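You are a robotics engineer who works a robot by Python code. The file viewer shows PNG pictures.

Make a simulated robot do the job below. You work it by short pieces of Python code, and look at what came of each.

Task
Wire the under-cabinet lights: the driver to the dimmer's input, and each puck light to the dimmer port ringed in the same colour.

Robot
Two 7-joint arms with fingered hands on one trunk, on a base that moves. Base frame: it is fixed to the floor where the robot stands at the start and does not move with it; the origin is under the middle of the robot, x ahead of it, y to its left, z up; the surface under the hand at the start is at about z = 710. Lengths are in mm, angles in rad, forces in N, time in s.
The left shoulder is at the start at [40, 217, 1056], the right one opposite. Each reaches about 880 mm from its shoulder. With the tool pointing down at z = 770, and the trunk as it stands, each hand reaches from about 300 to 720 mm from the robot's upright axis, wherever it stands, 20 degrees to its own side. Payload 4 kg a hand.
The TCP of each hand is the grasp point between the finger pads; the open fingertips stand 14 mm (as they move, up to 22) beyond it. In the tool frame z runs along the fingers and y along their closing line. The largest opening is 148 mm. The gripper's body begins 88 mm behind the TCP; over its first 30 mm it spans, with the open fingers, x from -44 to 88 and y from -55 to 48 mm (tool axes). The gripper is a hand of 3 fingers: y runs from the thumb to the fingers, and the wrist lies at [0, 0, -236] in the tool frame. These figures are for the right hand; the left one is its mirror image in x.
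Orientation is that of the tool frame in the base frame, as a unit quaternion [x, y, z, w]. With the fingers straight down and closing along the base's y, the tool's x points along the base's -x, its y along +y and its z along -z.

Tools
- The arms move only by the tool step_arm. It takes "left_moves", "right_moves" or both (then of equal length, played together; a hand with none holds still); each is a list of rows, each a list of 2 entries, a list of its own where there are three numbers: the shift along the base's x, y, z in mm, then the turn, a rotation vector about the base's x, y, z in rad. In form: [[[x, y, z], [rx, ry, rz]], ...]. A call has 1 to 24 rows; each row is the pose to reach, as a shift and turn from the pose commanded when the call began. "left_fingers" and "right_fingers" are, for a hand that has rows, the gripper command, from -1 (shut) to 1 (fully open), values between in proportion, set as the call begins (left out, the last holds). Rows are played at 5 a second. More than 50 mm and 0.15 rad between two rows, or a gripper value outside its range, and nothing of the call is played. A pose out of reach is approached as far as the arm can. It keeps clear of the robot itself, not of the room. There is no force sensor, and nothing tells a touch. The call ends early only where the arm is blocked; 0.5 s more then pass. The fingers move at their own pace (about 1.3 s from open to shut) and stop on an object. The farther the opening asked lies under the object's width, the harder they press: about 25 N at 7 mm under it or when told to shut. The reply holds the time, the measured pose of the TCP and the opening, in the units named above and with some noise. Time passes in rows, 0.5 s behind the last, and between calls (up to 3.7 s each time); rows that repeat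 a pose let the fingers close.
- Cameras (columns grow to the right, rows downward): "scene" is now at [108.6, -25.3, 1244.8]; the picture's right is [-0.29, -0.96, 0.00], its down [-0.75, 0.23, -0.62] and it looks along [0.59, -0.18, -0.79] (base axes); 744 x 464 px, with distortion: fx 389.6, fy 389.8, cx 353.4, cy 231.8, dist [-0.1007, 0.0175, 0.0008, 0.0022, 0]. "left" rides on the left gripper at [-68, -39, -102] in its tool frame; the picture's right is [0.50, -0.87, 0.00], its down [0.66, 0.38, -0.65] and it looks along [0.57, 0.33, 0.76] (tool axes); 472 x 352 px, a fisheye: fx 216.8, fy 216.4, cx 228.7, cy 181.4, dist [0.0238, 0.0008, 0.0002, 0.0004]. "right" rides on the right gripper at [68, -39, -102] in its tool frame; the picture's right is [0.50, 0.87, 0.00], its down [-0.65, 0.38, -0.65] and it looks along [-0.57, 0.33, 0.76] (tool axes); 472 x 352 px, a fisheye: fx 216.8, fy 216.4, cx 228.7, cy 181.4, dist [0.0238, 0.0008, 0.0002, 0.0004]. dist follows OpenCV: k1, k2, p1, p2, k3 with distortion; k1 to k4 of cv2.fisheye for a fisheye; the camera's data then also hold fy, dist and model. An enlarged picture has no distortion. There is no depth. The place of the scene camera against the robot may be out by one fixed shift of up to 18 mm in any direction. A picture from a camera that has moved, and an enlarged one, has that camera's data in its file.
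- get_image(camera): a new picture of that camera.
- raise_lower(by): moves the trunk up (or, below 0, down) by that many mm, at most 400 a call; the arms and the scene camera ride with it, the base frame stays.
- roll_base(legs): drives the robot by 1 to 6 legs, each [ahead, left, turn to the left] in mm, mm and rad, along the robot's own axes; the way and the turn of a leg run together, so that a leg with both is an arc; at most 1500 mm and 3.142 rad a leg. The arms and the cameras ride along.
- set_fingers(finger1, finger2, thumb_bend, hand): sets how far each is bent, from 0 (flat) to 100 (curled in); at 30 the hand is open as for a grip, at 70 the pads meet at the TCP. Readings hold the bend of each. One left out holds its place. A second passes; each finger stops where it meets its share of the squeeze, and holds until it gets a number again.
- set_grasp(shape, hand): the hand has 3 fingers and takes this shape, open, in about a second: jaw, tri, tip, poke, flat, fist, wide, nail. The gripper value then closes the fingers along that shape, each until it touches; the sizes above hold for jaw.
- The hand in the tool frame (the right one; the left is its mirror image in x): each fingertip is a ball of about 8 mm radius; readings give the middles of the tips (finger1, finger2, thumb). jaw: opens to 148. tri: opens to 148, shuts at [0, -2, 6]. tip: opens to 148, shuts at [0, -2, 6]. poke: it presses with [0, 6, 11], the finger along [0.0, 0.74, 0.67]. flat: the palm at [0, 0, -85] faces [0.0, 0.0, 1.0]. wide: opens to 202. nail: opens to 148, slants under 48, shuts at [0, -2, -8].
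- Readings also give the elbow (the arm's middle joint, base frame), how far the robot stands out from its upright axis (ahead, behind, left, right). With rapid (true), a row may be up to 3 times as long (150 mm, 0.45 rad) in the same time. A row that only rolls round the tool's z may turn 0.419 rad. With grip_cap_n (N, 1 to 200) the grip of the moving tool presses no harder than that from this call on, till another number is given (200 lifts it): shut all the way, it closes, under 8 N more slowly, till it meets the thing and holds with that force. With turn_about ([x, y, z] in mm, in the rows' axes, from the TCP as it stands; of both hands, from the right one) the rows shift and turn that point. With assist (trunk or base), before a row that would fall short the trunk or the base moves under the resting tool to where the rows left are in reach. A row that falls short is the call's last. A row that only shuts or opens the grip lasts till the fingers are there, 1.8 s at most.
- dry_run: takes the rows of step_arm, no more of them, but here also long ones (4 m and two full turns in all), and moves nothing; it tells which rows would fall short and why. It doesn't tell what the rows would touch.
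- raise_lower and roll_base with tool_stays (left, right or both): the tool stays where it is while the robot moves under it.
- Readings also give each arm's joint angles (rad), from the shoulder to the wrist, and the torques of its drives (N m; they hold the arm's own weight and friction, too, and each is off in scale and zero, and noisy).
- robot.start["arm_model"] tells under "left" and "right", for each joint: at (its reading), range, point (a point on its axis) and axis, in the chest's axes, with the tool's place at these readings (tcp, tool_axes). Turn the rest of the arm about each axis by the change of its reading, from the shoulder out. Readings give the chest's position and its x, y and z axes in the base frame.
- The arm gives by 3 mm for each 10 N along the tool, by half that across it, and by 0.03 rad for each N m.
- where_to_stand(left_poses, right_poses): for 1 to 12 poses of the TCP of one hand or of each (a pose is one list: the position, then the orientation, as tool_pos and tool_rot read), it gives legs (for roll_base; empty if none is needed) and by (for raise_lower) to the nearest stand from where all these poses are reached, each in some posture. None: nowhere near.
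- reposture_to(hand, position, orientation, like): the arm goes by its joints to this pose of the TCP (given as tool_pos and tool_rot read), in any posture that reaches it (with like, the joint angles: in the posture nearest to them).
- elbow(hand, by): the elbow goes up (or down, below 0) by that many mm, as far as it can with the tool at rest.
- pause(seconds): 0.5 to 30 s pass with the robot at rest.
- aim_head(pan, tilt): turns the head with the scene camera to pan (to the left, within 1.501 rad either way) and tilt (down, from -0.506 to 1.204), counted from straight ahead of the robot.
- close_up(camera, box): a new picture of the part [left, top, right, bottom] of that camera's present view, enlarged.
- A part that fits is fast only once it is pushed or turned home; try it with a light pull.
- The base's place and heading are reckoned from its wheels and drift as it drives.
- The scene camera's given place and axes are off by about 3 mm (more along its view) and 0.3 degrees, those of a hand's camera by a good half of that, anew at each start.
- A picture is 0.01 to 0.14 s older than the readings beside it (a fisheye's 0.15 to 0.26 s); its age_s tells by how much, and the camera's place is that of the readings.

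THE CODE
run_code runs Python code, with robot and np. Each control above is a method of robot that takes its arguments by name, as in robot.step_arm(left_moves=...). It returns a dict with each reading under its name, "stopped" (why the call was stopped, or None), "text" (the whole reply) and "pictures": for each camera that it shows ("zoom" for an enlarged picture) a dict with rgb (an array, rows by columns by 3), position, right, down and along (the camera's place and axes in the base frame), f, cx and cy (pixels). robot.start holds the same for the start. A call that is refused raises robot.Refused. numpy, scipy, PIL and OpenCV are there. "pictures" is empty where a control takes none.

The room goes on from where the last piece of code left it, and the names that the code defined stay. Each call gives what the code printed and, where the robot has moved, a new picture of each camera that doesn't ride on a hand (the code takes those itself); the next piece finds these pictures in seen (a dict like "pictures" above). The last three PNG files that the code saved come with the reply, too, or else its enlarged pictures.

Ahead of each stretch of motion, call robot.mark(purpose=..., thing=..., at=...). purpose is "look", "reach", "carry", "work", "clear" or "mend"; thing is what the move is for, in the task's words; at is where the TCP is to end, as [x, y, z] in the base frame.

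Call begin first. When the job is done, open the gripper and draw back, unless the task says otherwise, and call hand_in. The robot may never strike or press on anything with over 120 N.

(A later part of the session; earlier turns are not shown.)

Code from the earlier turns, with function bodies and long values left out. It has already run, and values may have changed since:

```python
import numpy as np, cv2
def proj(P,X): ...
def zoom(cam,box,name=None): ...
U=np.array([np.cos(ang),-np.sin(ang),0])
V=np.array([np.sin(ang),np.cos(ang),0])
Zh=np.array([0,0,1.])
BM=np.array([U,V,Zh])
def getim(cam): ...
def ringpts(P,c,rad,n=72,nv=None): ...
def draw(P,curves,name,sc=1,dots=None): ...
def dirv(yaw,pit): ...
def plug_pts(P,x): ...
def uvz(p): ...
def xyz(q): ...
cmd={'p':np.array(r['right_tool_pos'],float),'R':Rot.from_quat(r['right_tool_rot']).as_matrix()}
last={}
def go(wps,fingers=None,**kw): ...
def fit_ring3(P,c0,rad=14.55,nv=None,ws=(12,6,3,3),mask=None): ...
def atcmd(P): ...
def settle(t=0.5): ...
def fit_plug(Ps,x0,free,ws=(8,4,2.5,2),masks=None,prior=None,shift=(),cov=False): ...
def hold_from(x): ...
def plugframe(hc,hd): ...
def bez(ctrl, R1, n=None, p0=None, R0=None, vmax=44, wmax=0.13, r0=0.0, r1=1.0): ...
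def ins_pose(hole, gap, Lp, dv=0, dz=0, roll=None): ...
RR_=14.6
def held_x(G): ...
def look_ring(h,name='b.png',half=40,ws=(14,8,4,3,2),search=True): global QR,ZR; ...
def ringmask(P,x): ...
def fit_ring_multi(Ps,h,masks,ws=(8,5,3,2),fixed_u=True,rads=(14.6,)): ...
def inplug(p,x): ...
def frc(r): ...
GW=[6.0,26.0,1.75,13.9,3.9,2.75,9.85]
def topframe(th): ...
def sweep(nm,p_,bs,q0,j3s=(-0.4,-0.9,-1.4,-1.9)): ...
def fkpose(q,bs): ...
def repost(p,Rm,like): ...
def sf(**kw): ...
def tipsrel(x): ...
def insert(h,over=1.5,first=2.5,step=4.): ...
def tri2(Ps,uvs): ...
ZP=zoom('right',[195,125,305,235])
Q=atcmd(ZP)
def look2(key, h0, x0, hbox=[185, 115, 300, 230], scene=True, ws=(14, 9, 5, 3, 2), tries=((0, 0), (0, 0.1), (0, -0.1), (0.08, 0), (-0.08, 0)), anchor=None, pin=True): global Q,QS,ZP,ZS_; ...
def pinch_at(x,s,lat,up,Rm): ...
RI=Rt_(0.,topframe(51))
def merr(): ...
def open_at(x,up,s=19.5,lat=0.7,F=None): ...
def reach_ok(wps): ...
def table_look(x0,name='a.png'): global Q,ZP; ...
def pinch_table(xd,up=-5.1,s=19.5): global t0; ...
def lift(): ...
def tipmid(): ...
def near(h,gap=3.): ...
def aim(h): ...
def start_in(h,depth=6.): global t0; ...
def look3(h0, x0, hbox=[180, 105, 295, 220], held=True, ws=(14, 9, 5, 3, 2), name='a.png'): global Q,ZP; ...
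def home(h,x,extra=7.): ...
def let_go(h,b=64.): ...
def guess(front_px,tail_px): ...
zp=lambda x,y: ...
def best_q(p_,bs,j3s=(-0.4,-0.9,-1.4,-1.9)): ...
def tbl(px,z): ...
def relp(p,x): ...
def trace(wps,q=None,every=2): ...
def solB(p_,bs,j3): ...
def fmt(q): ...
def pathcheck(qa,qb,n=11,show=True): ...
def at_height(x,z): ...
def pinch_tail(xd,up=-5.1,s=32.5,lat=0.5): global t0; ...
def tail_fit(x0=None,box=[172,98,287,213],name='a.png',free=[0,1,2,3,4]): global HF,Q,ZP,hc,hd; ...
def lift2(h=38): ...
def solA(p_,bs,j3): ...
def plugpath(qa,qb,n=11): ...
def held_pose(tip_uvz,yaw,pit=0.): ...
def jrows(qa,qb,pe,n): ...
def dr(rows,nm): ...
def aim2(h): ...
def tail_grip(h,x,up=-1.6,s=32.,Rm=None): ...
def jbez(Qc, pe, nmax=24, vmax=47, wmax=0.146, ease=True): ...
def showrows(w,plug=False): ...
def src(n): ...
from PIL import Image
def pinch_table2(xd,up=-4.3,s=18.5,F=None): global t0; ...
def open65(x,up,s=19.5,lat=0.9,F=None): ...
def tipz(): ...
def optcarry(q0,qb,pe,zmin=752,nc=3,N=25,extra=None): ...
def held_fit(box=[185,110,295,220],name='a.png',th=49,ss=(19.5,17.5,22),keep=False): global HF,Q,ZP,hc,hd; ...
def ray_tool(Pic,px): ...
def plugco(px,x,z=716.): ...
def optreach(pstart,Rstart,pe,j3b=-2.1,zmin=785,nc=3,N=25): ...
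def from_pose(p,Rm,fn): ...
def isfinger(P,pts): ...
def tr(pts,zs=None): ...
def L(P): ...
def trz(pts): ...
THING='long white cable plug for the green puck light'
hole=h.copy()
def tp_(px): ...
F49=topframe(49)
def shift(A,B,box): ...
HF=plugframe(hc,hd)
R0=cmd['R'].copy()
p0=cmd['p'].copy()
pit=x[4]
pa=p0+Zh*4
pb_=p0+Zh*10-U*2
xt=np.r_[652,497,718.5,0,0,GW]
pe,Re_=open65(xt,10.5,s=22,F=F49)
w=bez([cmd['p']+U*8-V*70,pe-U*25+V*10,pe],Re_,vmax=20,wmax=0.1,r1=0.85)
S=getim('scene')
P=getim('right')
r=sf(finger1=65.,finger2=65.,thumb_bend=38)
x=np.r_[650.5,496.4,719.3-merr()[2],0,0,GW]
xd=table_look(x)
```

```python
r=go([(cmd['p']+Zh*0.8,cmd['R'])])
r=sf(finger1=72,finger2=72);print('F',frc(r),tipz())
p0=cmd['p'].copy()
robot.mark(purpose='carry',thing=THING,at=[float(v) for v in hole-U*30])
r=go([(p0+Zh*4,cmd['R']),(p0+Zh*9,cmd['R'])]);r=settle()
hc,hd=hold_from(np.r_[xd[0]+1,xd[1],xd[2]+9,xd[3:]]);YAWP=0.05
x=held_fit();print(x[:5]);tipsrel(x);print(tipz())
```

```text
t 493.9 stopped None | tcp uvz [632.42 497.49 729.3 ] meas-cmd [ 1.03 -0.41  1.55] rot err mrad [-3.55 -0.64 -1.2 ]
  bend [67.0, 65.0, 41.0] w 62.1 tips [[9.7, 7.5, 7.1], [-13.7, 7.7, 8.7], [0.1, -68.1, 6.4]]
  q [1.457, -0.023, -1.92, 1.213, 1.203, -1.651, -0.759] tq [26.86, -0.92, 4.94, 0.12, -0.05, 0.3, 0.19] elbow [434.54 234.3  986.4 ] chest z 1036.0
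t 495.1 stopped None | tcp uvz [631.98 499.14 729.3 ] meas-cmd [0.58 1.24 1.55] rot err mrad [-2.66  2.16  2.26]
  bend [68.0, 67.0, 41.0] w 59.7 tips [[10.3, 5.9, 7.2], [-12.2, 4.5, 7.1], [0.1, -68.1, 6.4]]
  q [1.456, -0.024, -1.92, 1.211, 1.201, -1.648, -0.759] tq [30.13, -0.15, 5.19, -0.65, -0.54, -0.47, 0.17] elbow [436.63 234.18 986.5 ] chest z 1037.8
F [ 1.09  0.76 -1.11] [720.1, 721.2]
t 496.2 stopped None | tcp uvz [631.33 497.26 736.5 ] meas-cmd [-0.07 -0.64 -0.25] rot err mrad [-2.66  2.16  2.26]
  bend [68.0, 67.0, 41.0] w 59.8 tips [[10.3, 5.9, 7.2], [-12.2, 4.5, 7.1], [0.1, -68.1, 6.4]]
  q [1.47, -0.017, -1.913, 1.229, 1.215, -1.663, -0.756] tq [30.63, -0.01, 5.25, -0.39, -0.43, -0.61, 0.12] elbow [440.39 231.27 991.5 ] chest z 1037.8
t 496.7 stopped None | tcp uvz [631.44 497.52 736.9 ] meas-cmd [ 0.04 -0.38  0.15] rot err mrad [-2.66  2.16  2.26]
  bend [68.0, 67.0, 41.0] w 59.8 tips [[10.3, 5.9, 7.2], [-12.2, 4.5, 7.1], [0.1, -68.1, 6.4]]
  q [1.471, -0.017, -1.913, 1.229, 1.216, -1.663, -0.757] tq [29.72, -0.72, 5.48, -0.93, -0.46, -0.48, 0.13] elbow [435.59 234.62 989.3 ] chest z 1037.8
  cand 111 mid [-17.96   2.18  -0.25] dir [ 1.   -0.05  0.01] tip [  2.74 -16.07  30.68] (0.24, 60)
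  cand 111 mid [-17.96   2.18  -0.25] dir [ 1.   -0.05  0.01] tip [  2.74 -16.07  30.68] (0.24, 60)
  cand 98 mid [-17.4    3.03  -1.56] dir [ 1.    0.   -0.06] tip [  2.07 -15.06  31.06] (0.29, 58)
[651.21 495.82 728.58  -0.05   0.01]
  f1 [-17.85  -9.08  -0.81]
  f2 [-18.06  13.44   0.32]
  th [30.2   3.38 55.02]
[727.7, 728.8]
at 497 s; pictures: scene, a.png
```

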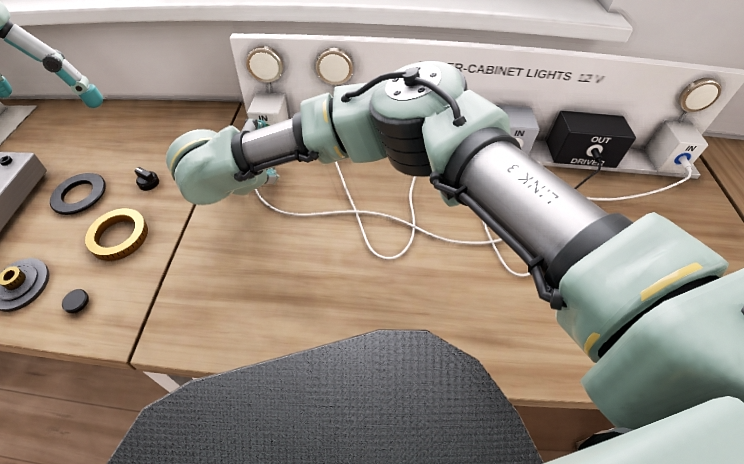

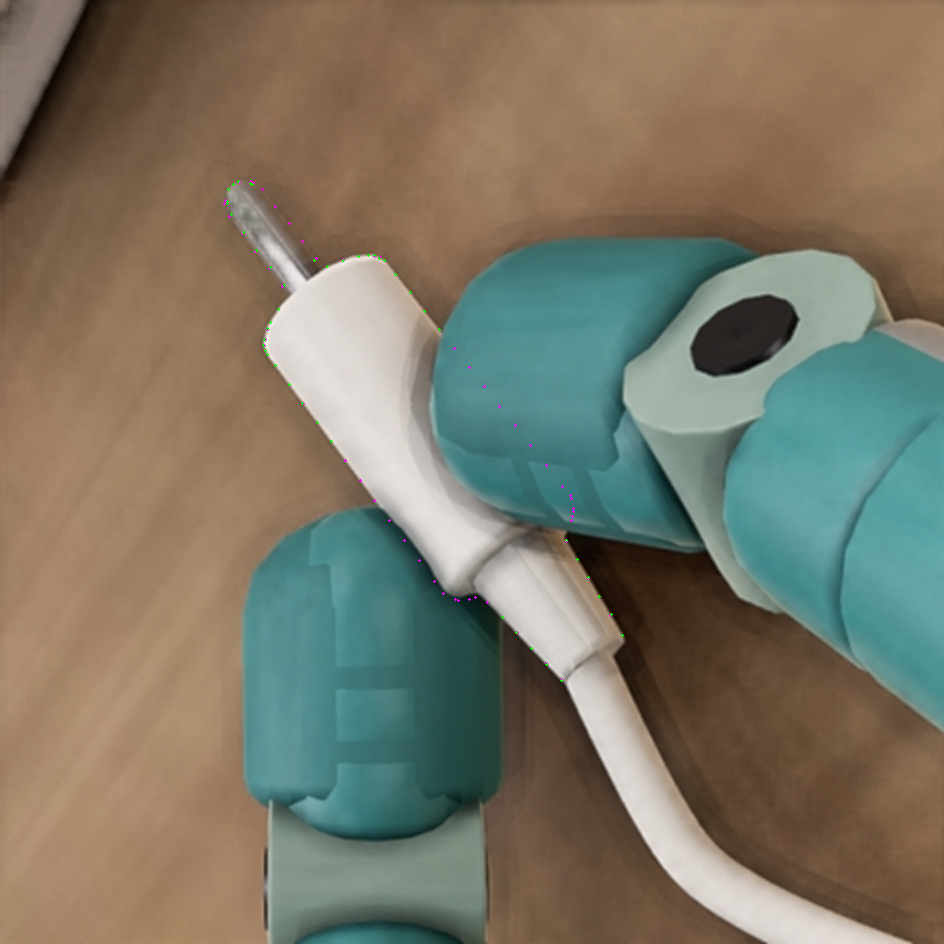

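```python
import time
def fast_fit(box=[175,100,290,215]):
    global ZP,Q,hc,hd,HF
    ZP=zoom('right',box);Q=atcmd(ZP);m=tipmid();res_=[]
    c2=cmd['p']+cmd['R']@np.array(last['right_fingertips'][1]);u2=proj(Q,c2);r2=Q['f']*11/np.linalg.norm(c2-Q['position'])
    mask=lambda p:np.linalg.norm(p-u2)>r2
    xb=held_x(GW);pv=xyz(xb[:3])-dirv(*xb[3:5])*18
    for dp,dy,dz in ((0,0,0),(.07,.04,-1),(-.04,.02,0),(.04,0,-2)):
        x0=xb.copy();x0[3]+=dy;x0[4]+=dp;x0[:3]=uvz(pv+dirv(*x0[3:5])*18+Zh*dz)
        try: x,e,n=fit_plug([Q],x0,[0,1,2,3,4],ws=(14,7,3,2),masks=[mask],prior=lambda y:np.r_[[0.5*(inplug(m,y)[1]-1.3)]*6])
        except Exception: continue
        res_.append((n/(e+0.3),x,e,n))
    res_.sort(key=lambda a:-a[0]);a=res_[0];x=a[1];c_,d_=hold_from(x)
    print('  fit',[round(b[0]) for b in res_],'mid',inplug(m,x),'dir',d_@topframe(49),'tip',c_+d_*13.9,a[2:4])
    if a[3]>=40: hc,hd=c_,d_;HF=plugframe(hc,hd)
    return x,a[3]
def fast_aim(h,name):
    x,n=fast_fit();mk=ringmask(Q,x)
    hq,*e=fit_ring_multi([Q],h,[mk],ws=(24,14,7,3));h2,e3,n3=fit_ring3(Q,hq,RR_,ws=(4,3,2),mask=lambda p:mk(p)&~isfinger(Q,p))
    e=(xyz(x[:3])+dirv(*x[3:5])*GW[3]-h2)@BM.T;print('  ring',(h2-h)@BM.T,e3,n3,'TIP-HOLE',e,np.degrees(x[3:5]))
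    draw(ZP,[plug_pts(Q,x),ringpts(Q,h2,14.6)[0]],name,2);return (h2 if n3>35 else h),x,e,n
t=time.time();x,n=fast_fit();print(time.time()-t)
hh=look_ring(hole,search=False);print(uvz(hh))
```

```text
fit [108, 107, 98, 92] mid [-17.88   2.25  -0.35] dir [ 1.   -0.05  0.01] tip [  2.8  -16.07  30.57] (0.23, 57)
2.221590042114258
ring [700.67 496.68 764.47] change [ 0.58 -0.35 -0.23] (0.16, 48)
[700.67 496.68 764.47]
at 497 s; pictures: b.png
```

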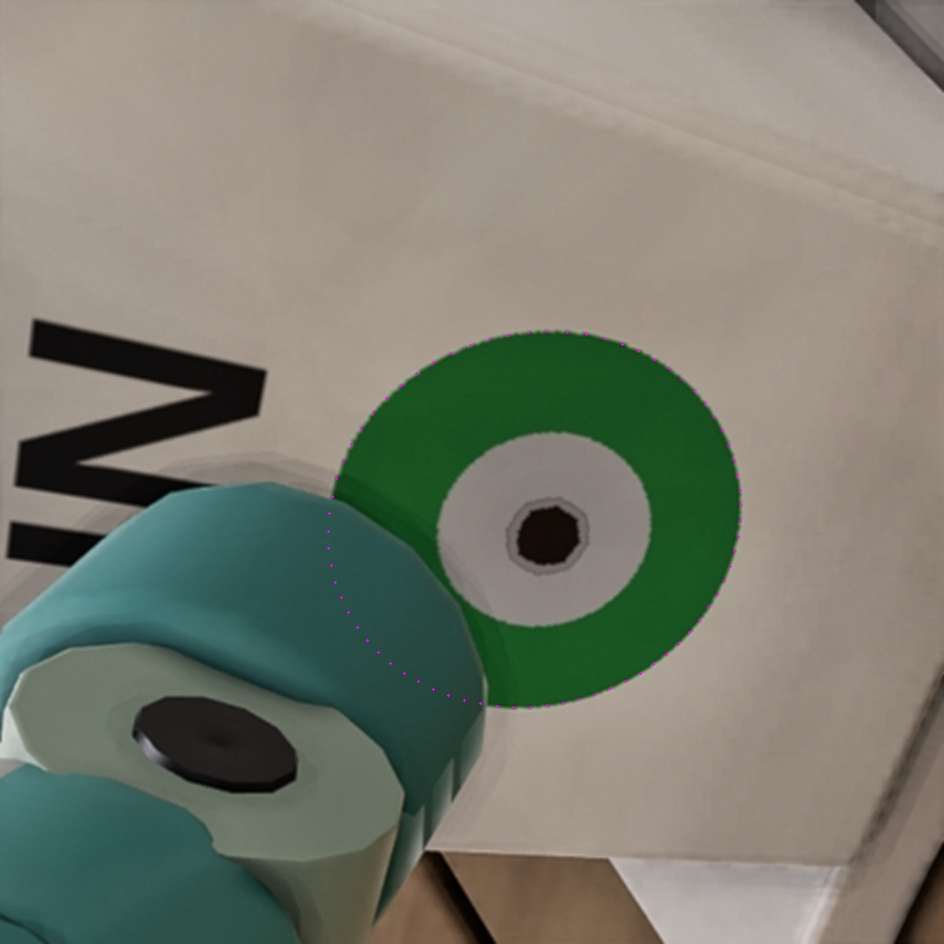

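```python
hole=xyz([700.2,496.3,764.3])
def hold(p,Rm): return (p+U*0.01,Rm)
p1,R1=ins_pose(hole,11,GW[3]);p0=cmd['p'].copy()
w=bez([p0+Zh*(p1-p0)[2]*1.0-U*4,p1-U*22,p1],R1,vmax=16);w.append(hold(p1,R1))
tp=np.array(last['right_fingertips'][2]);T=np.array([uvz(p+Rm@tp) for p,Rm,*_ in w]);assert np.all((T[:,0]<690)|(T[:,2]>812)),T
reach_ok(w)
robot.mark(purpose='carry',thing=THING,at=[float(v) for v in p1])
r=go(w)
h,x,e,n=fast_aim(hole,'c.png')
done=False
if n>=40:
    for k in range(2):
        p1,R1=ins_pose(h,3.0,GW[3])
        r=go([(cmd['p']+(p1-cmd['p'])*.7,R1),(p1,R1),hold(p1,R1)])
        h,x,e,n=fast_aim(h,'b.png')
        if n<40 or np.hypot(e[1],e[2])<1.8: break
    if n>=40 and np.hypot(e[1],e[2])<2.2:
        t0=np.array(last['right_joint torques'])
        pa,Ra=ins_pose(h,1.5,GW[3]);pb_,Rb=ins_pose(h,-5.5,GW[3])
        robot.mark(purpose='work',thing=THING,at=[float(v) for v in pb_])
        r=go([(pa,Ra,3),(pb_,Rb,2.4),hold(pb_,Rb)]);print('F',frc(r))
        h,x=look3(h,held_x(GW),hbox=[175,100,290,215])
```

```text
t 498.6 stopped None | tcp uvz [655.28 497.72 771.7 ] meas-cmd [-0.31  0.21 -0.88] rot err mrad [-6.25 -0.67 -1.67]
  bend [68.0, 67.0, 41.0] w 59.8 tips [[10.3, 5.9, 7.2], [-12.2, 4.5, 7.1], [0.1, -68.1, 6.4]]
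  q [1.524, 0.019, -1.868, 1.213, 1.232, -1.607, -0.901] tq [30.05, -0.38, 5.13, -1.44, -0.51, -0.36, 0.18] elbow [ 443.5   222.17 1014.3 ] chest z 1037.8
  fit [120, 120, 120, 120] mid [-18.     2.1   -0.15] dir [ 1.   -0.05  0.02] tip [  2.64 -16.33  30.51] (0.2, 60)
  ring [ 1.32  0.2  -0.05] 0.11 72 TIP-HOLE [-12.19  -0.03   0.28] [0.04 0.78]
t 499.7 stopped None | tcp uvz [665.4  499.09 773.9 ] meas-cmd [0.5  1.52 1.14] rot err mrad [ 1.31 -5.05 -3.32]
  bend [68.0, 67.0, 41.0] w 59.8 tips [[10.3, 5.9, 7.2], [-12.2, 4.5, 7.1], [0.1, -68.1, 6.4]]
  q [1.522, 0.019, -1.857, 1.173, 1.227, -1.569, -0.948] tq [30.36, -0.12, 5.79, -1.45, -0.5, -0.26, 0.17] elbow [ 444.02  223.03 1013.5 ] chest z 1037.8
  fit [104, 103, 103, 103] mid [-18.25   1.25   1.16] dir [ 0.99 -0.11  0.12] tip [  3.76 -17.68  29.3 ] (0.27, 59)
  ring [-0.23 -0.58  0.48] 0.1 68 TIP-HOLE [-2.69 -0.54  1.34] [-3.53  5.58]
t 501.0 stopped None | tcp uvz [673.18 497.15 774.7 ] meas-cmd [-0.66  1.01  0.03] rot err mrad [-7.29 -1.76  0.69]
  bend [68.0, 67.0, 41.0] w 60.9 tips [[9.2, 7.5, 6.6], [-12.2, 4.5, 7.1], [0.1, -68.1, 6.4]]
  q [1.531, 0.047, -1.806, 1.121, 1.306, -1.48, -1.155] tq [31.58, 0.41, 5.3, -1.53, -0.7, -0.36, 0.11] elbow [ 448.04  214.08 1017.  ] chest z 1037.8
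F [ 0.87 -0.12  0.37]
ring [2.23 0.25 0.11] 0.07 67
  cand 124 FRONT-HOLE [-10.62  -0.06  -0.03] yaw,pitch [0.24 0.19] mid [-19.08   1.61   0.81] (0.21, 63)
  cand 121 FRONT-HOLE [-10.62  -0.06  -0.02] yaw,pitch [0.25 0.17] mid [-19.08   1.61   0.8 ] (0.22, 63)
  cand 121 FRONT-HOLE [-10.61  -0.05  -0.04] yaw,pitch [0.19 0.24] mid [-19.1    1.58   0.84] (0.22, 63)
at 501 s; pictures: scene, c.png, b.png, a.png
```

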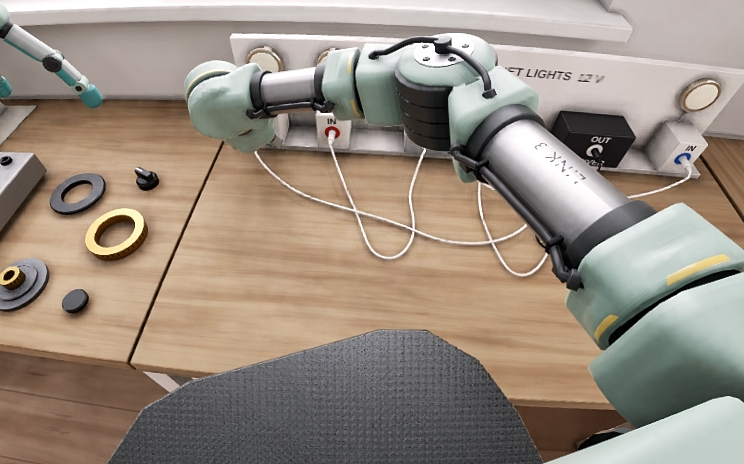

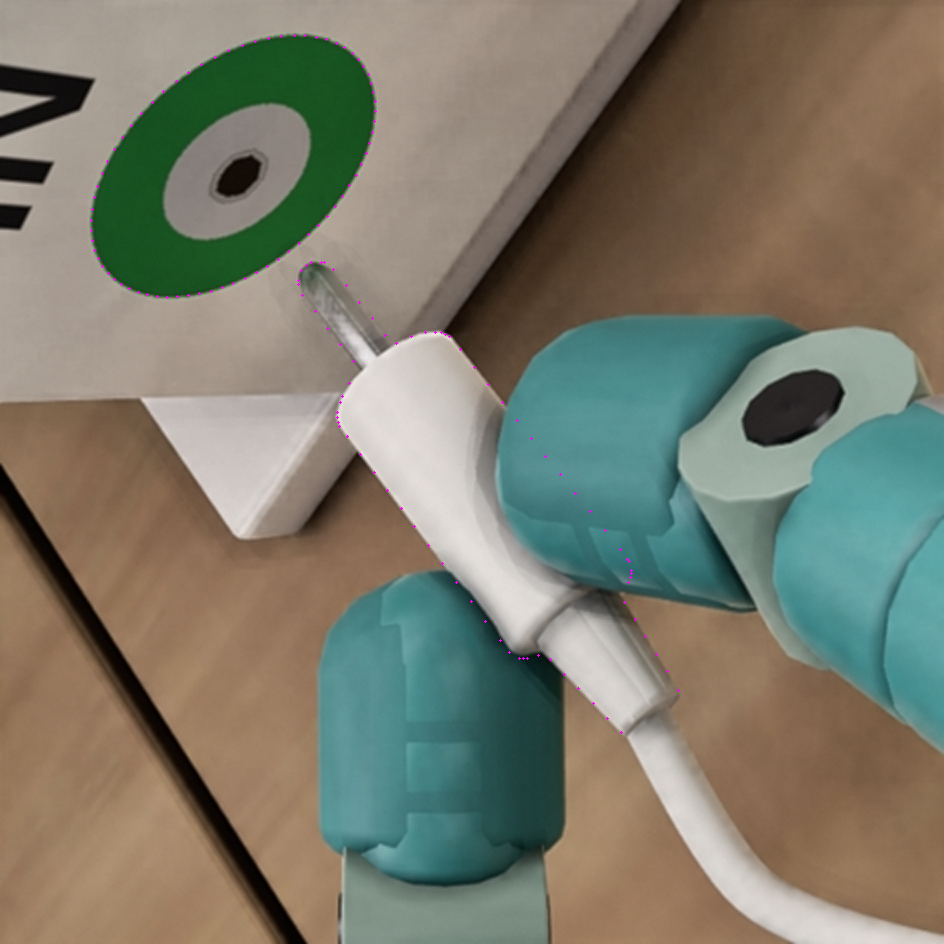

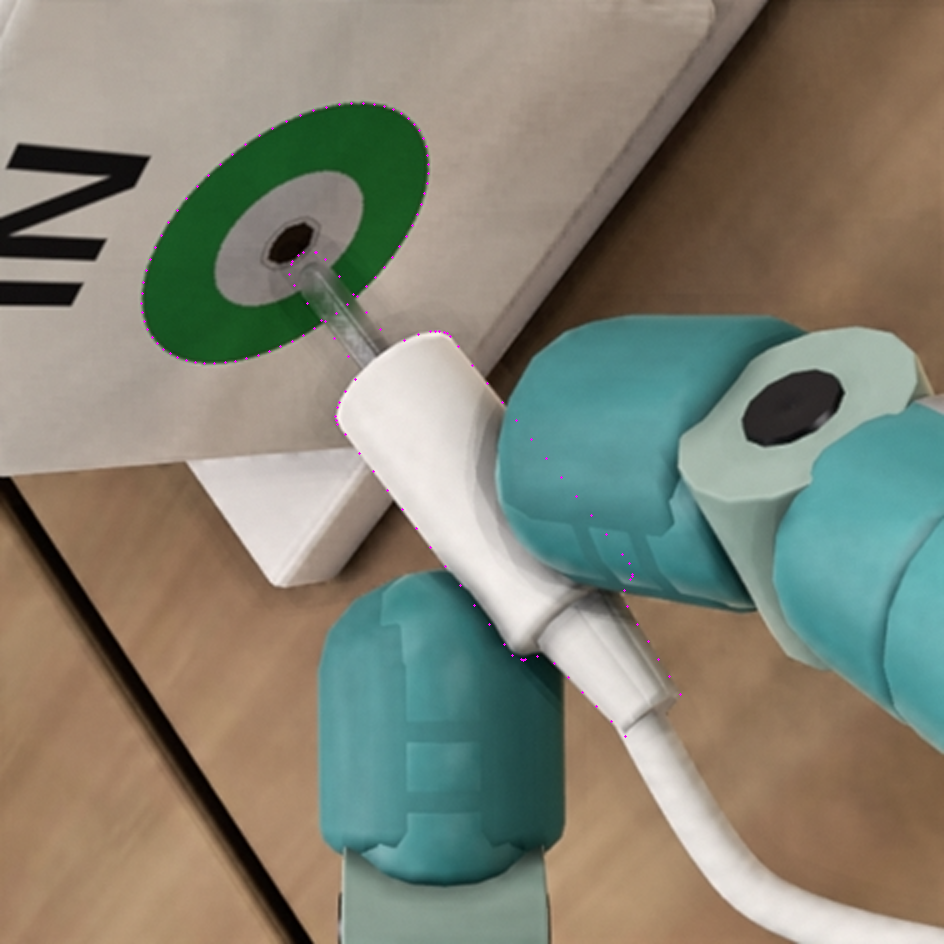

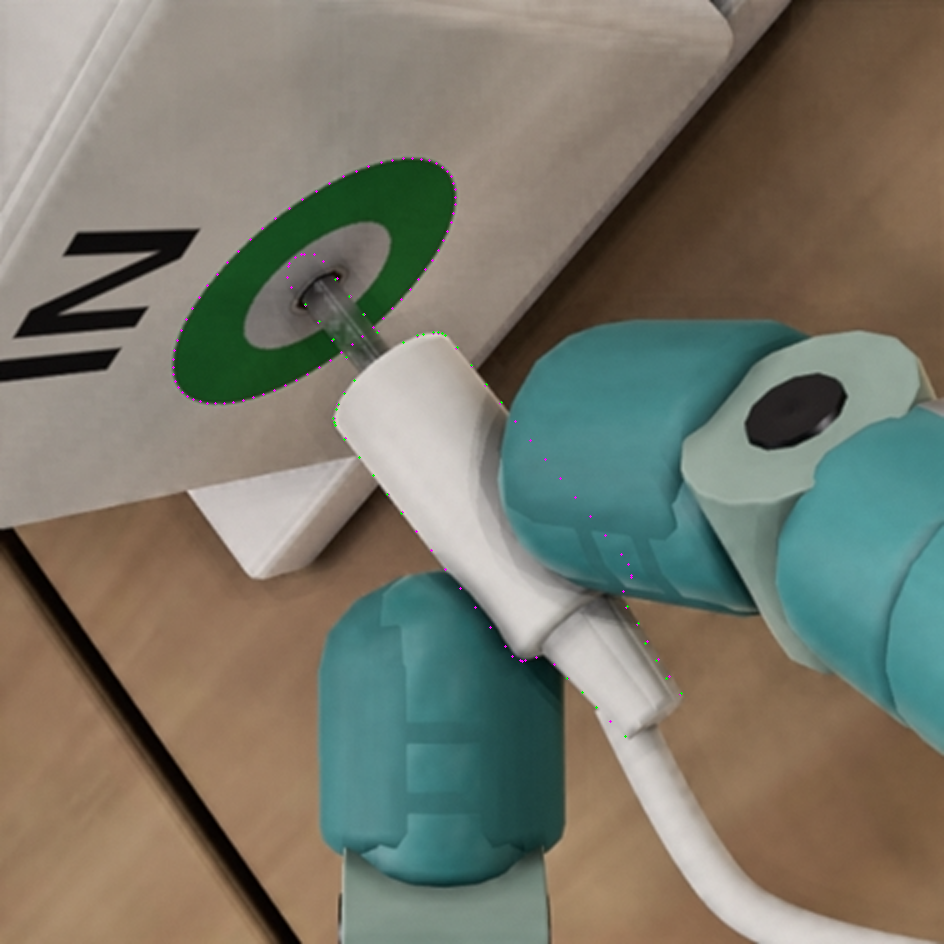

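```python
p1=cmd['p']+U*2.6
r=go([(p1,cmd['R'],1.4),hold(p1,cmd['R'])]);print('F',frc(r))
x0=x.copy();x0[0]+=1.5
h,x=look3(h+U*0.5,x0,hbox=[175,100,290,215])
```

```text
t 501.8 stopped None | tcp uvz [676.97 498.46 775.6 ] meas-cmd [0.52 2.32 0.93] rot err mrad [-2.51 -2.45  0.77]
  bend [67.0, 67.0, 41.0] w 61.7 tips [[10.3, 7.5, 7.2], [-12.2, 4.5, 7.1], [0.1, -68.1, 6.4]]
  q [1.529, 0.044, -1.803, 1.103, 1.304, -1.47, -1.173] tq [32.04, 0.8, 4.97, -1.62, -0.74, -0.5, 0.19] elbow [ 448.66  214.43 1014.6 ] chest z 1037.8
F [ 0.9  -0.84  0.65]
ring [-1.21 -1.43 -0.35] 0.13 67
  cand 140 FRONT-HOLE [-8.65  0.47  0.29] yaw,pitch [-2.18 -0.49] mid [-17.54   1.24   0.41] (0.15, 63)
  cand 137 FRONT-HOLE [-8.66  0.47  0.3 ] yaw,pitch [-2.13 -0.4 ] mid [-17.53   1.26   0.43] (0.16, 63)
  cand 131 FRONT-HOLE [-8.62  0.49  0.24] yaw,pitch [-2.39 -0.31] mid [-17.58   1.15   0.52] (0.18, 63)
at 502 s; pictures: scene, a.png
```

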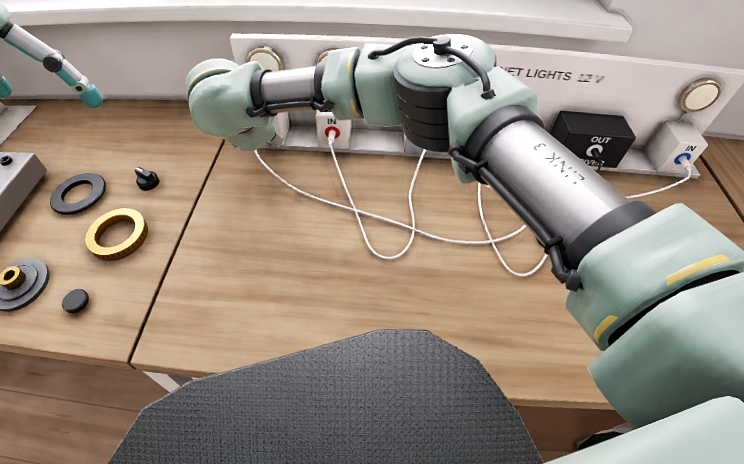

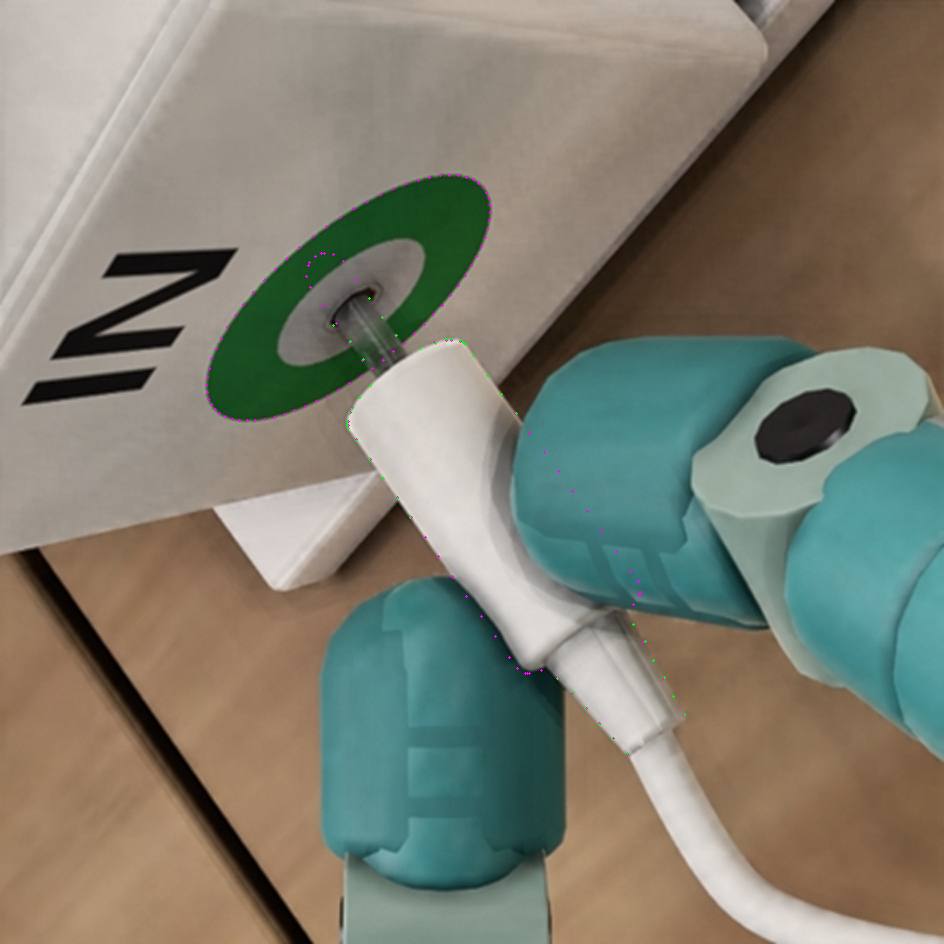

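```python
p1=cmd['p']+U*3.4-V*0.9
r=go([(p1,cmd['R'],1.8),hold(p1,cmd['R'])]);print('F',frc(r))
x0=x.copy();x0[0]+=2.5;x0[3]=0
h,x=look3(h+U*0.5,x0,hbox=[175,100,290,215])
```

```text
t 502.6 stopped None | tcp uvz [677.62 497.1  774.7 ] meas-cmd [-2.24  1.86  0.03] rot err mrad [-2.51 -2.45  0.77]
  bend [67.0, 67.0, 41.0] w 61.7 tips [[9.2, 8.3, 7.5], [-12.2, 5.6, 7.6], [0.1, -68.1, 6.4]]
  q [1.525, 0.045, -1.801, 1.094, 1.302, -1.461, -1.183] tq [31.86, 1.34, 4.77, -2.75, -1.02, -0.65, 0.13] elbow [ 448.45  213.6  1015.5 ] chest z 1037.4
F [ 3.33 -0.75 -0.1 ]
ring [ 0.62 -0.44  0.2 ] 0.1 60
  cand 134 FRONT-HOLE [-6.3   0.38  0.02] yaw,pitch [-2.14  0.86] mid [-18.1    1.36  -0.03] (0.14, 59)
  cand 128 FRONT-HOLE [-6.33  0.36  0.04] yaw,pitch [-1.96  0.67] mid [-18.07   1.44  -0.12] (0.17, 60)
  cand 125 FRONT-HOLE [-6.34  0.35  0.07] yaw,pitch [-1.9   0.62] mid [-18.05   1.47  -0.16] (0.18, 60)
at 503 s; pictures: scene, a.png
```

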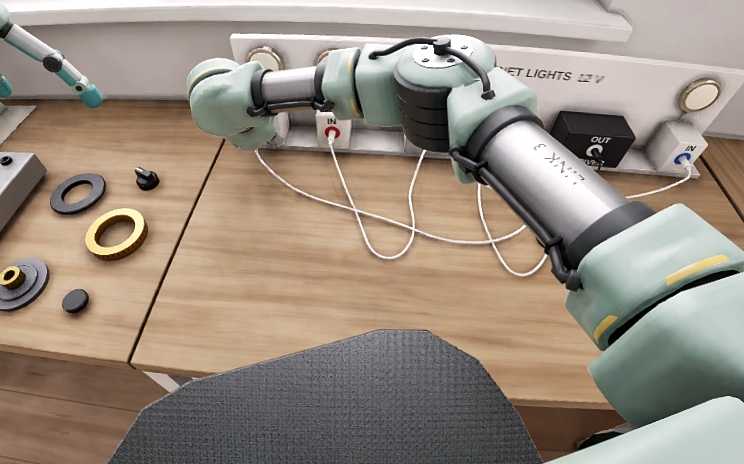

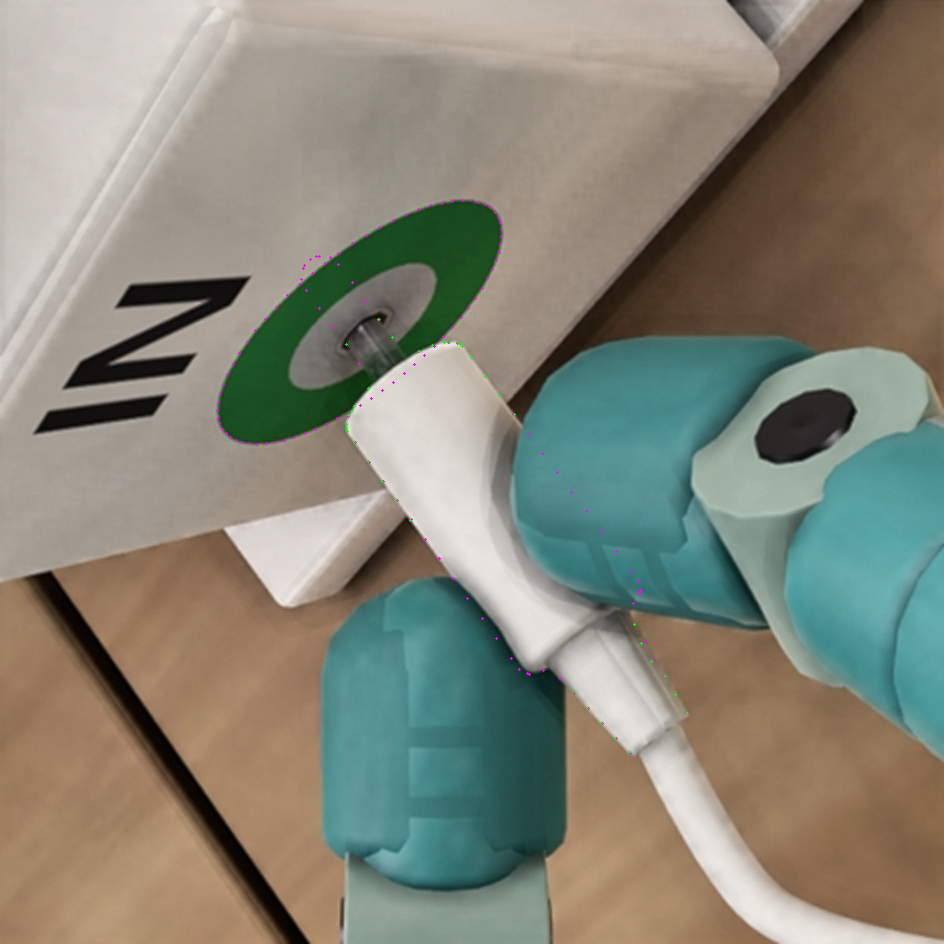

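```python
p1=cmd['p']+U*10.5-V*0.7+Zh*0.2
tp=np.array(last['right_fingertips']);print([uvz(p1+cmd['R']@k).round() for k in tp])
robot.mark(purpose='work',thing=THING,at=[float(v) for v in p1])
e0=merr()
r=go([(p1,cmd['R'],2.2)]);r=settle();print('F',frc(r))
hg=h+e0-merr()
h,x=look3(hg,np.r_[uvz(hg-U*1.5),0,0.01,GW],hbox=[180,105,295,220])
```

```text
[array([690., 485., 764.]), array([690., 507., 765.]), array([745., 500., 816.])]
t 503.9 stopped None | tcp uvz [687.98 498.14 776.9 ] meas-cmd [-2.38  3.6   2.03] rot err mrad [-3.4   1.09  0.99]
  bend [68.0, 67.0, 41.0] w 63.8 tips [[7.7, 10.2, 5.7], [-10.8, 5.3, 5.5], [0.1, -68.1, 6.4]]
  q [1.522, 0.037, -1.792, 1.044, 1.302, -1.433, -1.236] tq [32.05, 1.98, 4.03, -3.09, -1.31, -0.45, 0.14] elbow [ 448.    215.79 1011.7 ] chest z 1036.5
t 504.4 stopped None | tcp uvz [688.43 498.1  776.9 ] meas-cmd [-1.94  3.56  2.03] rot err mrad [-0.83  1.73  2.  ]
  bend [68.0, 68.0, 41.0] w 63.7 tips [[7.7, 10.2, 5.7], [-10.8, 5.3, 5.5], [0.1, -68.1, 6.4]]
  q [1.522, 0.037, -1.792, 1.042, 1.3, -1.431, -1.237] tq [31.33, 1.8, 4.57, -3.25, -1.07, -0.47, 0.22] elbow [ 448.    215.79 1011.7 ] chest z 1036.5
F [ 5.53  0.42 -2.11]
ring [0.56 1.77 0.52] 0.19 56
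  cand 153 FRONT-HOLE [-5.26  0.13 -0.06] yaw,pitch [-0.57  1.01] mid [-10.69   1.25   2.56] (0.19, 75)
  cand 153 FRONT-HOLE [-5.26  0.13 -0.06] yaw,pitch [-0.57  1.01] mid [-10.69   1.25   2.56] (0.19, 75)
  cand 150 FRONT-HOLE [-5.26  0.12 -0.06] yaw,pitch [-0.57  1.  ] mid [-10.68   1.26   2.56] (0.2, 75)
at 504 s; pictures: scene, a.png
```

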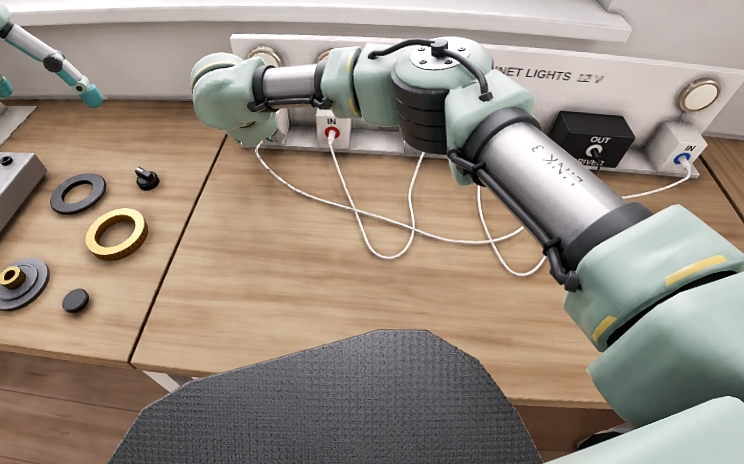

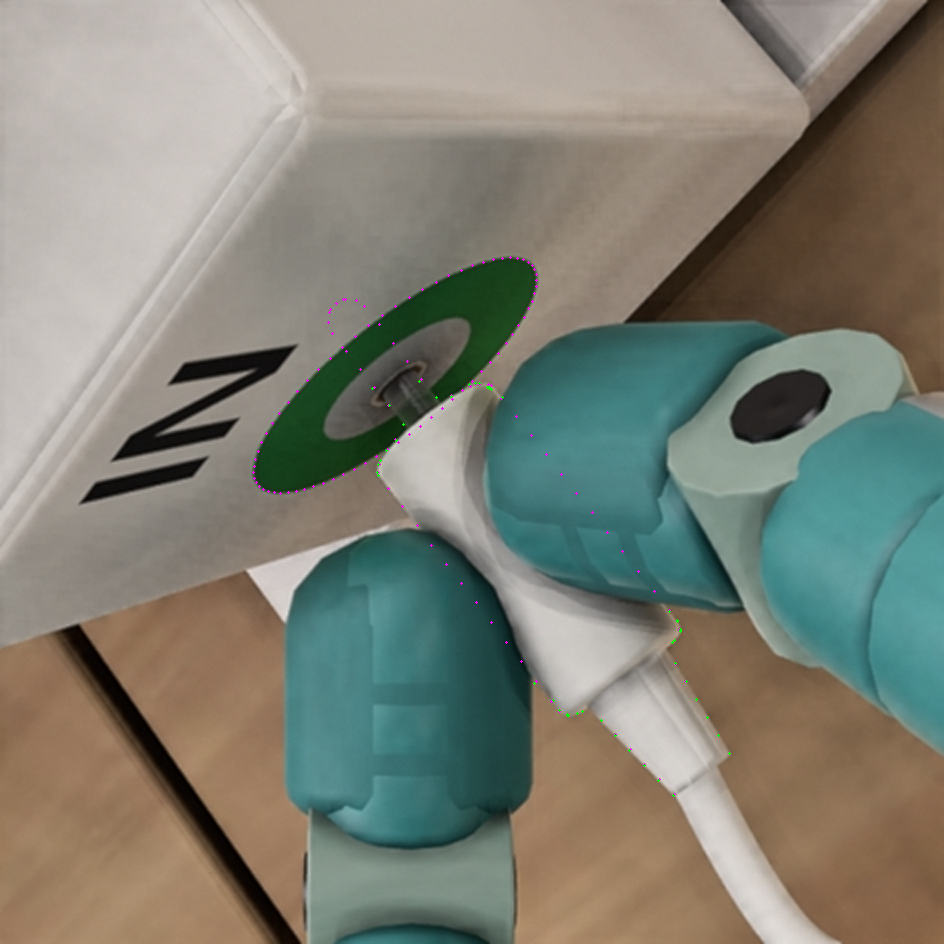

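```python
robot.mark(purpose='work',thing=THING,at=[float(v) for v in h-U*32])
e0=merr();r=sf(finger1=63.5,finger2=63.5);sh=e0-merr()
h1_,x1=look3(h+sh,np.r_[uvz(xyz(x[:3])+sh),x[3:]],hbox=[180,108,300,228],held=False,name='b.png')
g=(h1_-xyz(x1[:3]))@U;assert g<9 and abs(x1[3])<.12 and abs(x1[4])<.15
pr_=pinch_at(x1,30.5,1.1,-2.0,RI)+merr()*0.5;print('move',(pr_-cmd['p'])@BM.T)
reach_ok([(pr_,RI,8),(pr_+U*20,RI)])
r=go([(pr_,RI,8)],amax=0.06)
r=sf(finger1=72,finger2=72)
h,x=look3(h1_,x1,hbox=[168,98,283,213])
```

```text
t 505.7 stopped None | tcp uvz [691.03 495.91 774.8 ] meas-cmd [ 0.67  1.37 -0.07] rot err mrad [-6.03 -4.69 -0.66]
  bend [63.0, 63.0, 41.0] w 65.8 tips [[18.3, 10.8, 6.6], [-19.2, 10.9, 5.7], [0.1, -68.1, 6.4]]
  q [1.52, 0.037, -1.796, 1.037, 1.292, -1.429, -1.236] tq [31.64, 0.05, 5.01, -0.45, -0.37, -0.3, 0.21] elbow [ 447.8   216.03 1012.5 ] chest z 1036.1
ring [-1.88 -1.25  0.28] 0.05 60
  cand 205 FRONT-HOLE [-5.16 -0.02 -0.11] yaw,pitch [0.03 1.17] mid [-8.19 -0.72 -2.28] (0.13, 88)
  cand 205 FRONT-HOLE [-5.16 -0.02 -0.11] yaw,pitch [0.03 1.17] mid [-8.19 -0.72 -2.28] (0.13, 88)
  cand 205 FRONT-HOLE [-5.16 -0.02 -0.11] yaw,pitch [0.03 1.17] mid [-8.19 -0.72 -2.28] (0.13, 88)
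move [-29.16   2.52  -4.56]
t 507.2 stopped None | tcp uvz [660.74 499.16 770.8 ] meas-cmd [-0.47  2.1   0.49] rot err mrad [-0.03 -0.46 -2.32]
  bend [63.0, 63.0, 41.0] w 65.8 tips [[18.3, 10.8, 6.6], [-18.8, 11.0, 6.0], [0.1, -68.1, 6.4]]
  q [1.532, -0.012, -1.906, 1.176, 1.229, -1.623, -0.838] tq [29.75, 0.06, 4.85, -1.05, -0.55, -0.6, 0.21] elbow [ 438.77  231.8  1008.1 ] chest z 1032.0
t 508.4 stopped None | tcp uvz [657.58 498.43 771.  ] meas-cmd [-3.63  1.38  0.69] rot err mrad [-0.22  0.8   0.67]
  bend [71.0, 70.0, 41.0] w 55.4 tips [[7.4, 2.3, 5.1], [-8.2, 2.8, 5.5], [0.1, -68.1, 6.4]]
  q [1.532, -0.01, -1.906, 1.185, 1.229, -1.628, -0.833] tq [32.92, 0.95, 5.52, -2.31, -0.93, -0.9, 0.21] elbow [ 441.21  231.92 1009.  ] chest z 1032.0
ring [ 3.32 -0.27 -1.85] 0.12 60
  cand 130 FRONT-HOLE [-4.81  0.26  0.47] yaw,pitch [-1.24 -1.95] mid [-34.52   1.41  -0.39] (0.16, 60)
  cand 130 FRONT-HOLE [-4.81  0.26  0.47] yaw,pitch [-1.24 -1.95] mid [-34.52   1.41  -0.39] (0.16, 60)
  cand 130 FRONT-HOLE [-4.81  0.26  0.47] yaw,pitch [-1.24 -1.95] mid [-34.52   1.41  -0.39] (0.16, 60)
at 508 s; pictures: scene, b.png, a.png
```

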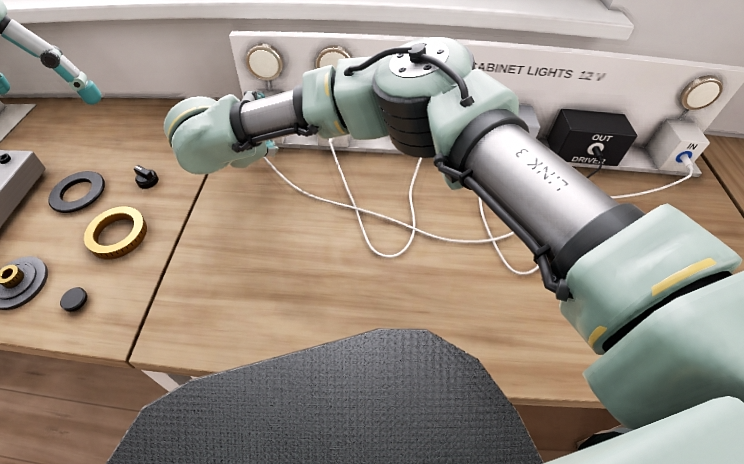

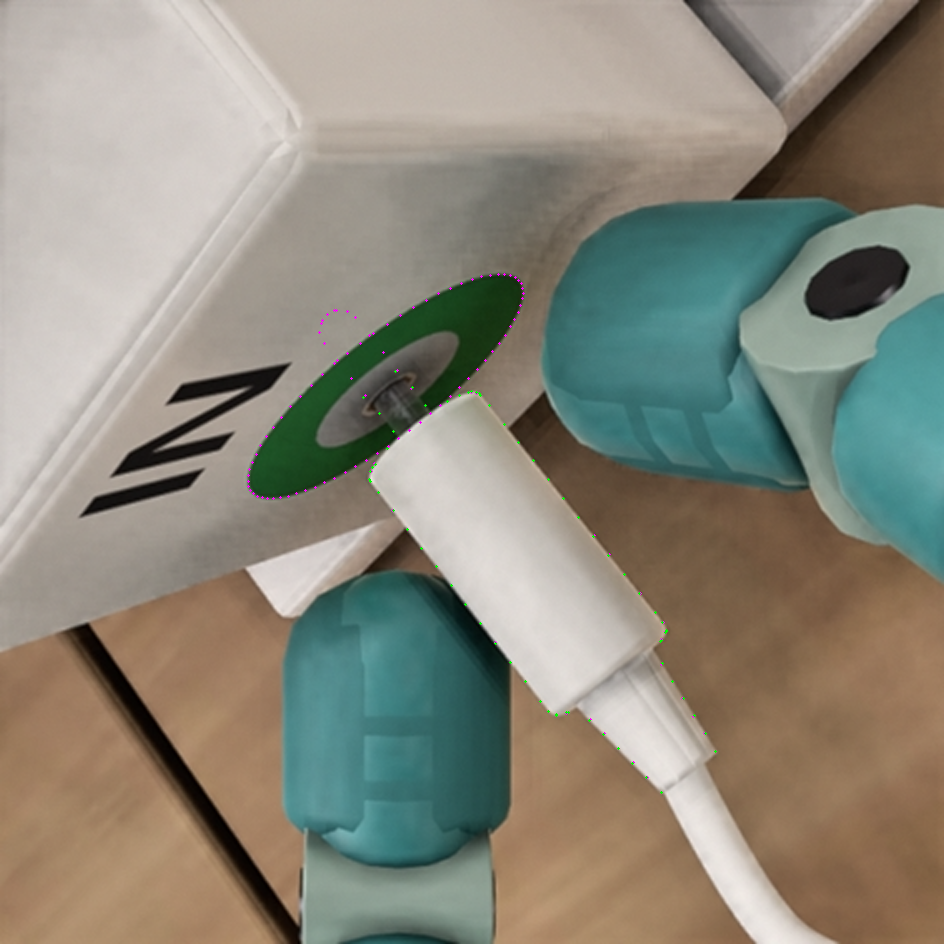

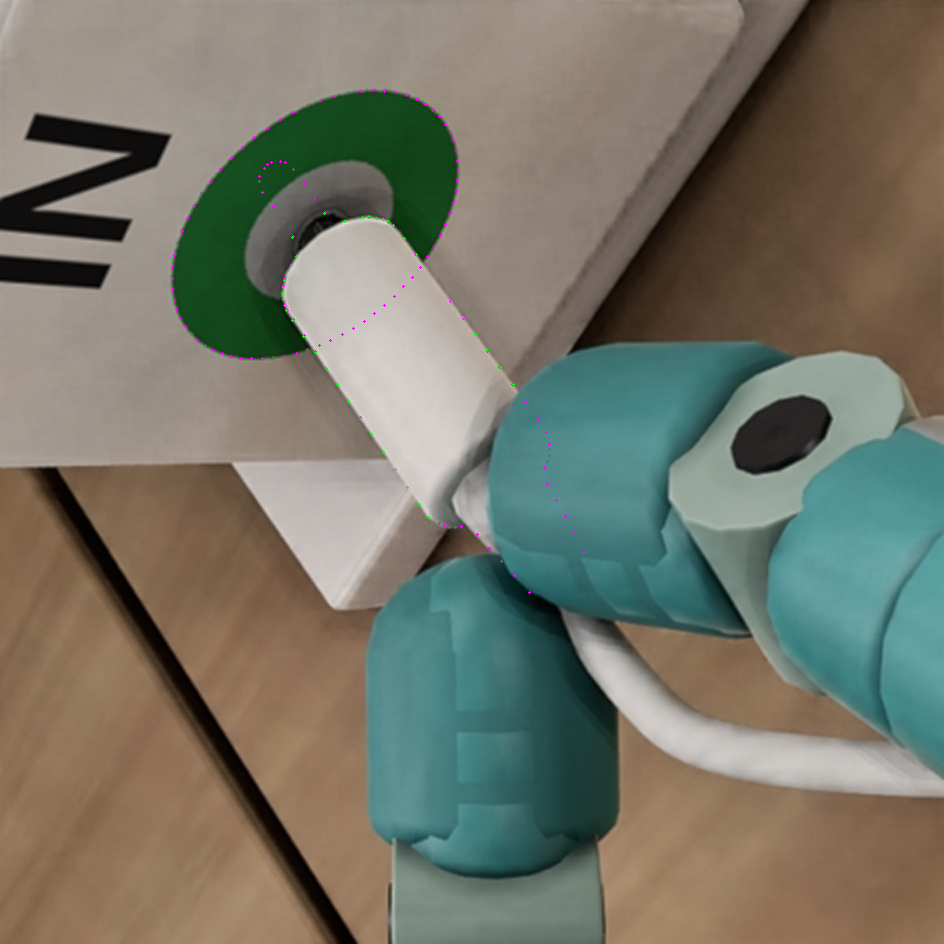

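```python
p1=cmd['p']+U*12.5-V*0.5+Zh*0.6
robot.mark(purpose='work',thing=THING,at=[float(v) for v in p1])
e0=merr()
r=go([(p1,cmd['R'],2.6)]);r=settle();print('F',frc(r))
hg=h+e0-merr()
h,x=look3(hg,np.r_[uvz(hg-U*1.5),0,0.02,GW],hbox=[172,102,287,217])
```

```text
t 510.1 stopped None | tcp uvz [669.58 498.07 770.7 ] meas-cmd [-4.13  1.52 -0.21] rot err mrad [-3.33  7.26  4.7 ]
  bend [70.0, 71.0, 41.0] w 55.2 tips [[8.7, 1.0, 4.7], [-8.7, 0.9, 3.7], [0.1, -68.1, 6.4]]
  q [1.524, -0.012, -1.899, 1.134, 1.216, -1.583, -0.887] tq [35.26, 3.12, 4.48, -4.3, -1.73, -1.74, 0.18] elbow [ 438.79  230.95 1005.  ] chest z 1032.1
t 510.6 stopped None | tcp uvz [669.71 498.02 771.1 ] meas-cmd [-4.    1.46  0.19] rot err mrad [-0.94  7.72 -0.32]
  bend [70.0, 71.0, 41.0] w 55.6 tips [[8.4, 2.4, 3.8], [-7.2, 0.7, 5.9], [0.1, -68.1, 6.4]]
  q [1.524, -0.012, -1.899, 1.136, 1.216, -1.583, -0.887] tq [35.21, 2.59, 4.44, -3.66, -1.54, -1.64, 0.24] elbow [ 438.79  230.95 1005.  ] chest z 1032.2
F [ 2.78 -4.17  4.94]
ring [ 1.74 -0.32  1.5 ] 0.25 54
  cand 125 FRONT-HOLE [ 0.22 -0.05  0.  ] yaw,pitch [-0.16  1.48] mid [-28.81   1.29   1.66] (0.1, 50)
  cand 125 FRONT-HOLE [ 0.22 -0.05  0.  ] yaw,pitch [-0.16  1.48] mid [-28.81   1.29   1.66] (0.1, 50)
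  cand 125 FRONT-HOLE [ 0.22 -0.05  0.  ] yaw,pitch [-0.16  1.48] mid [-28.81   1.29   1.66] (0.1, 50)
at 511 s; pictures: scene, a.png
```

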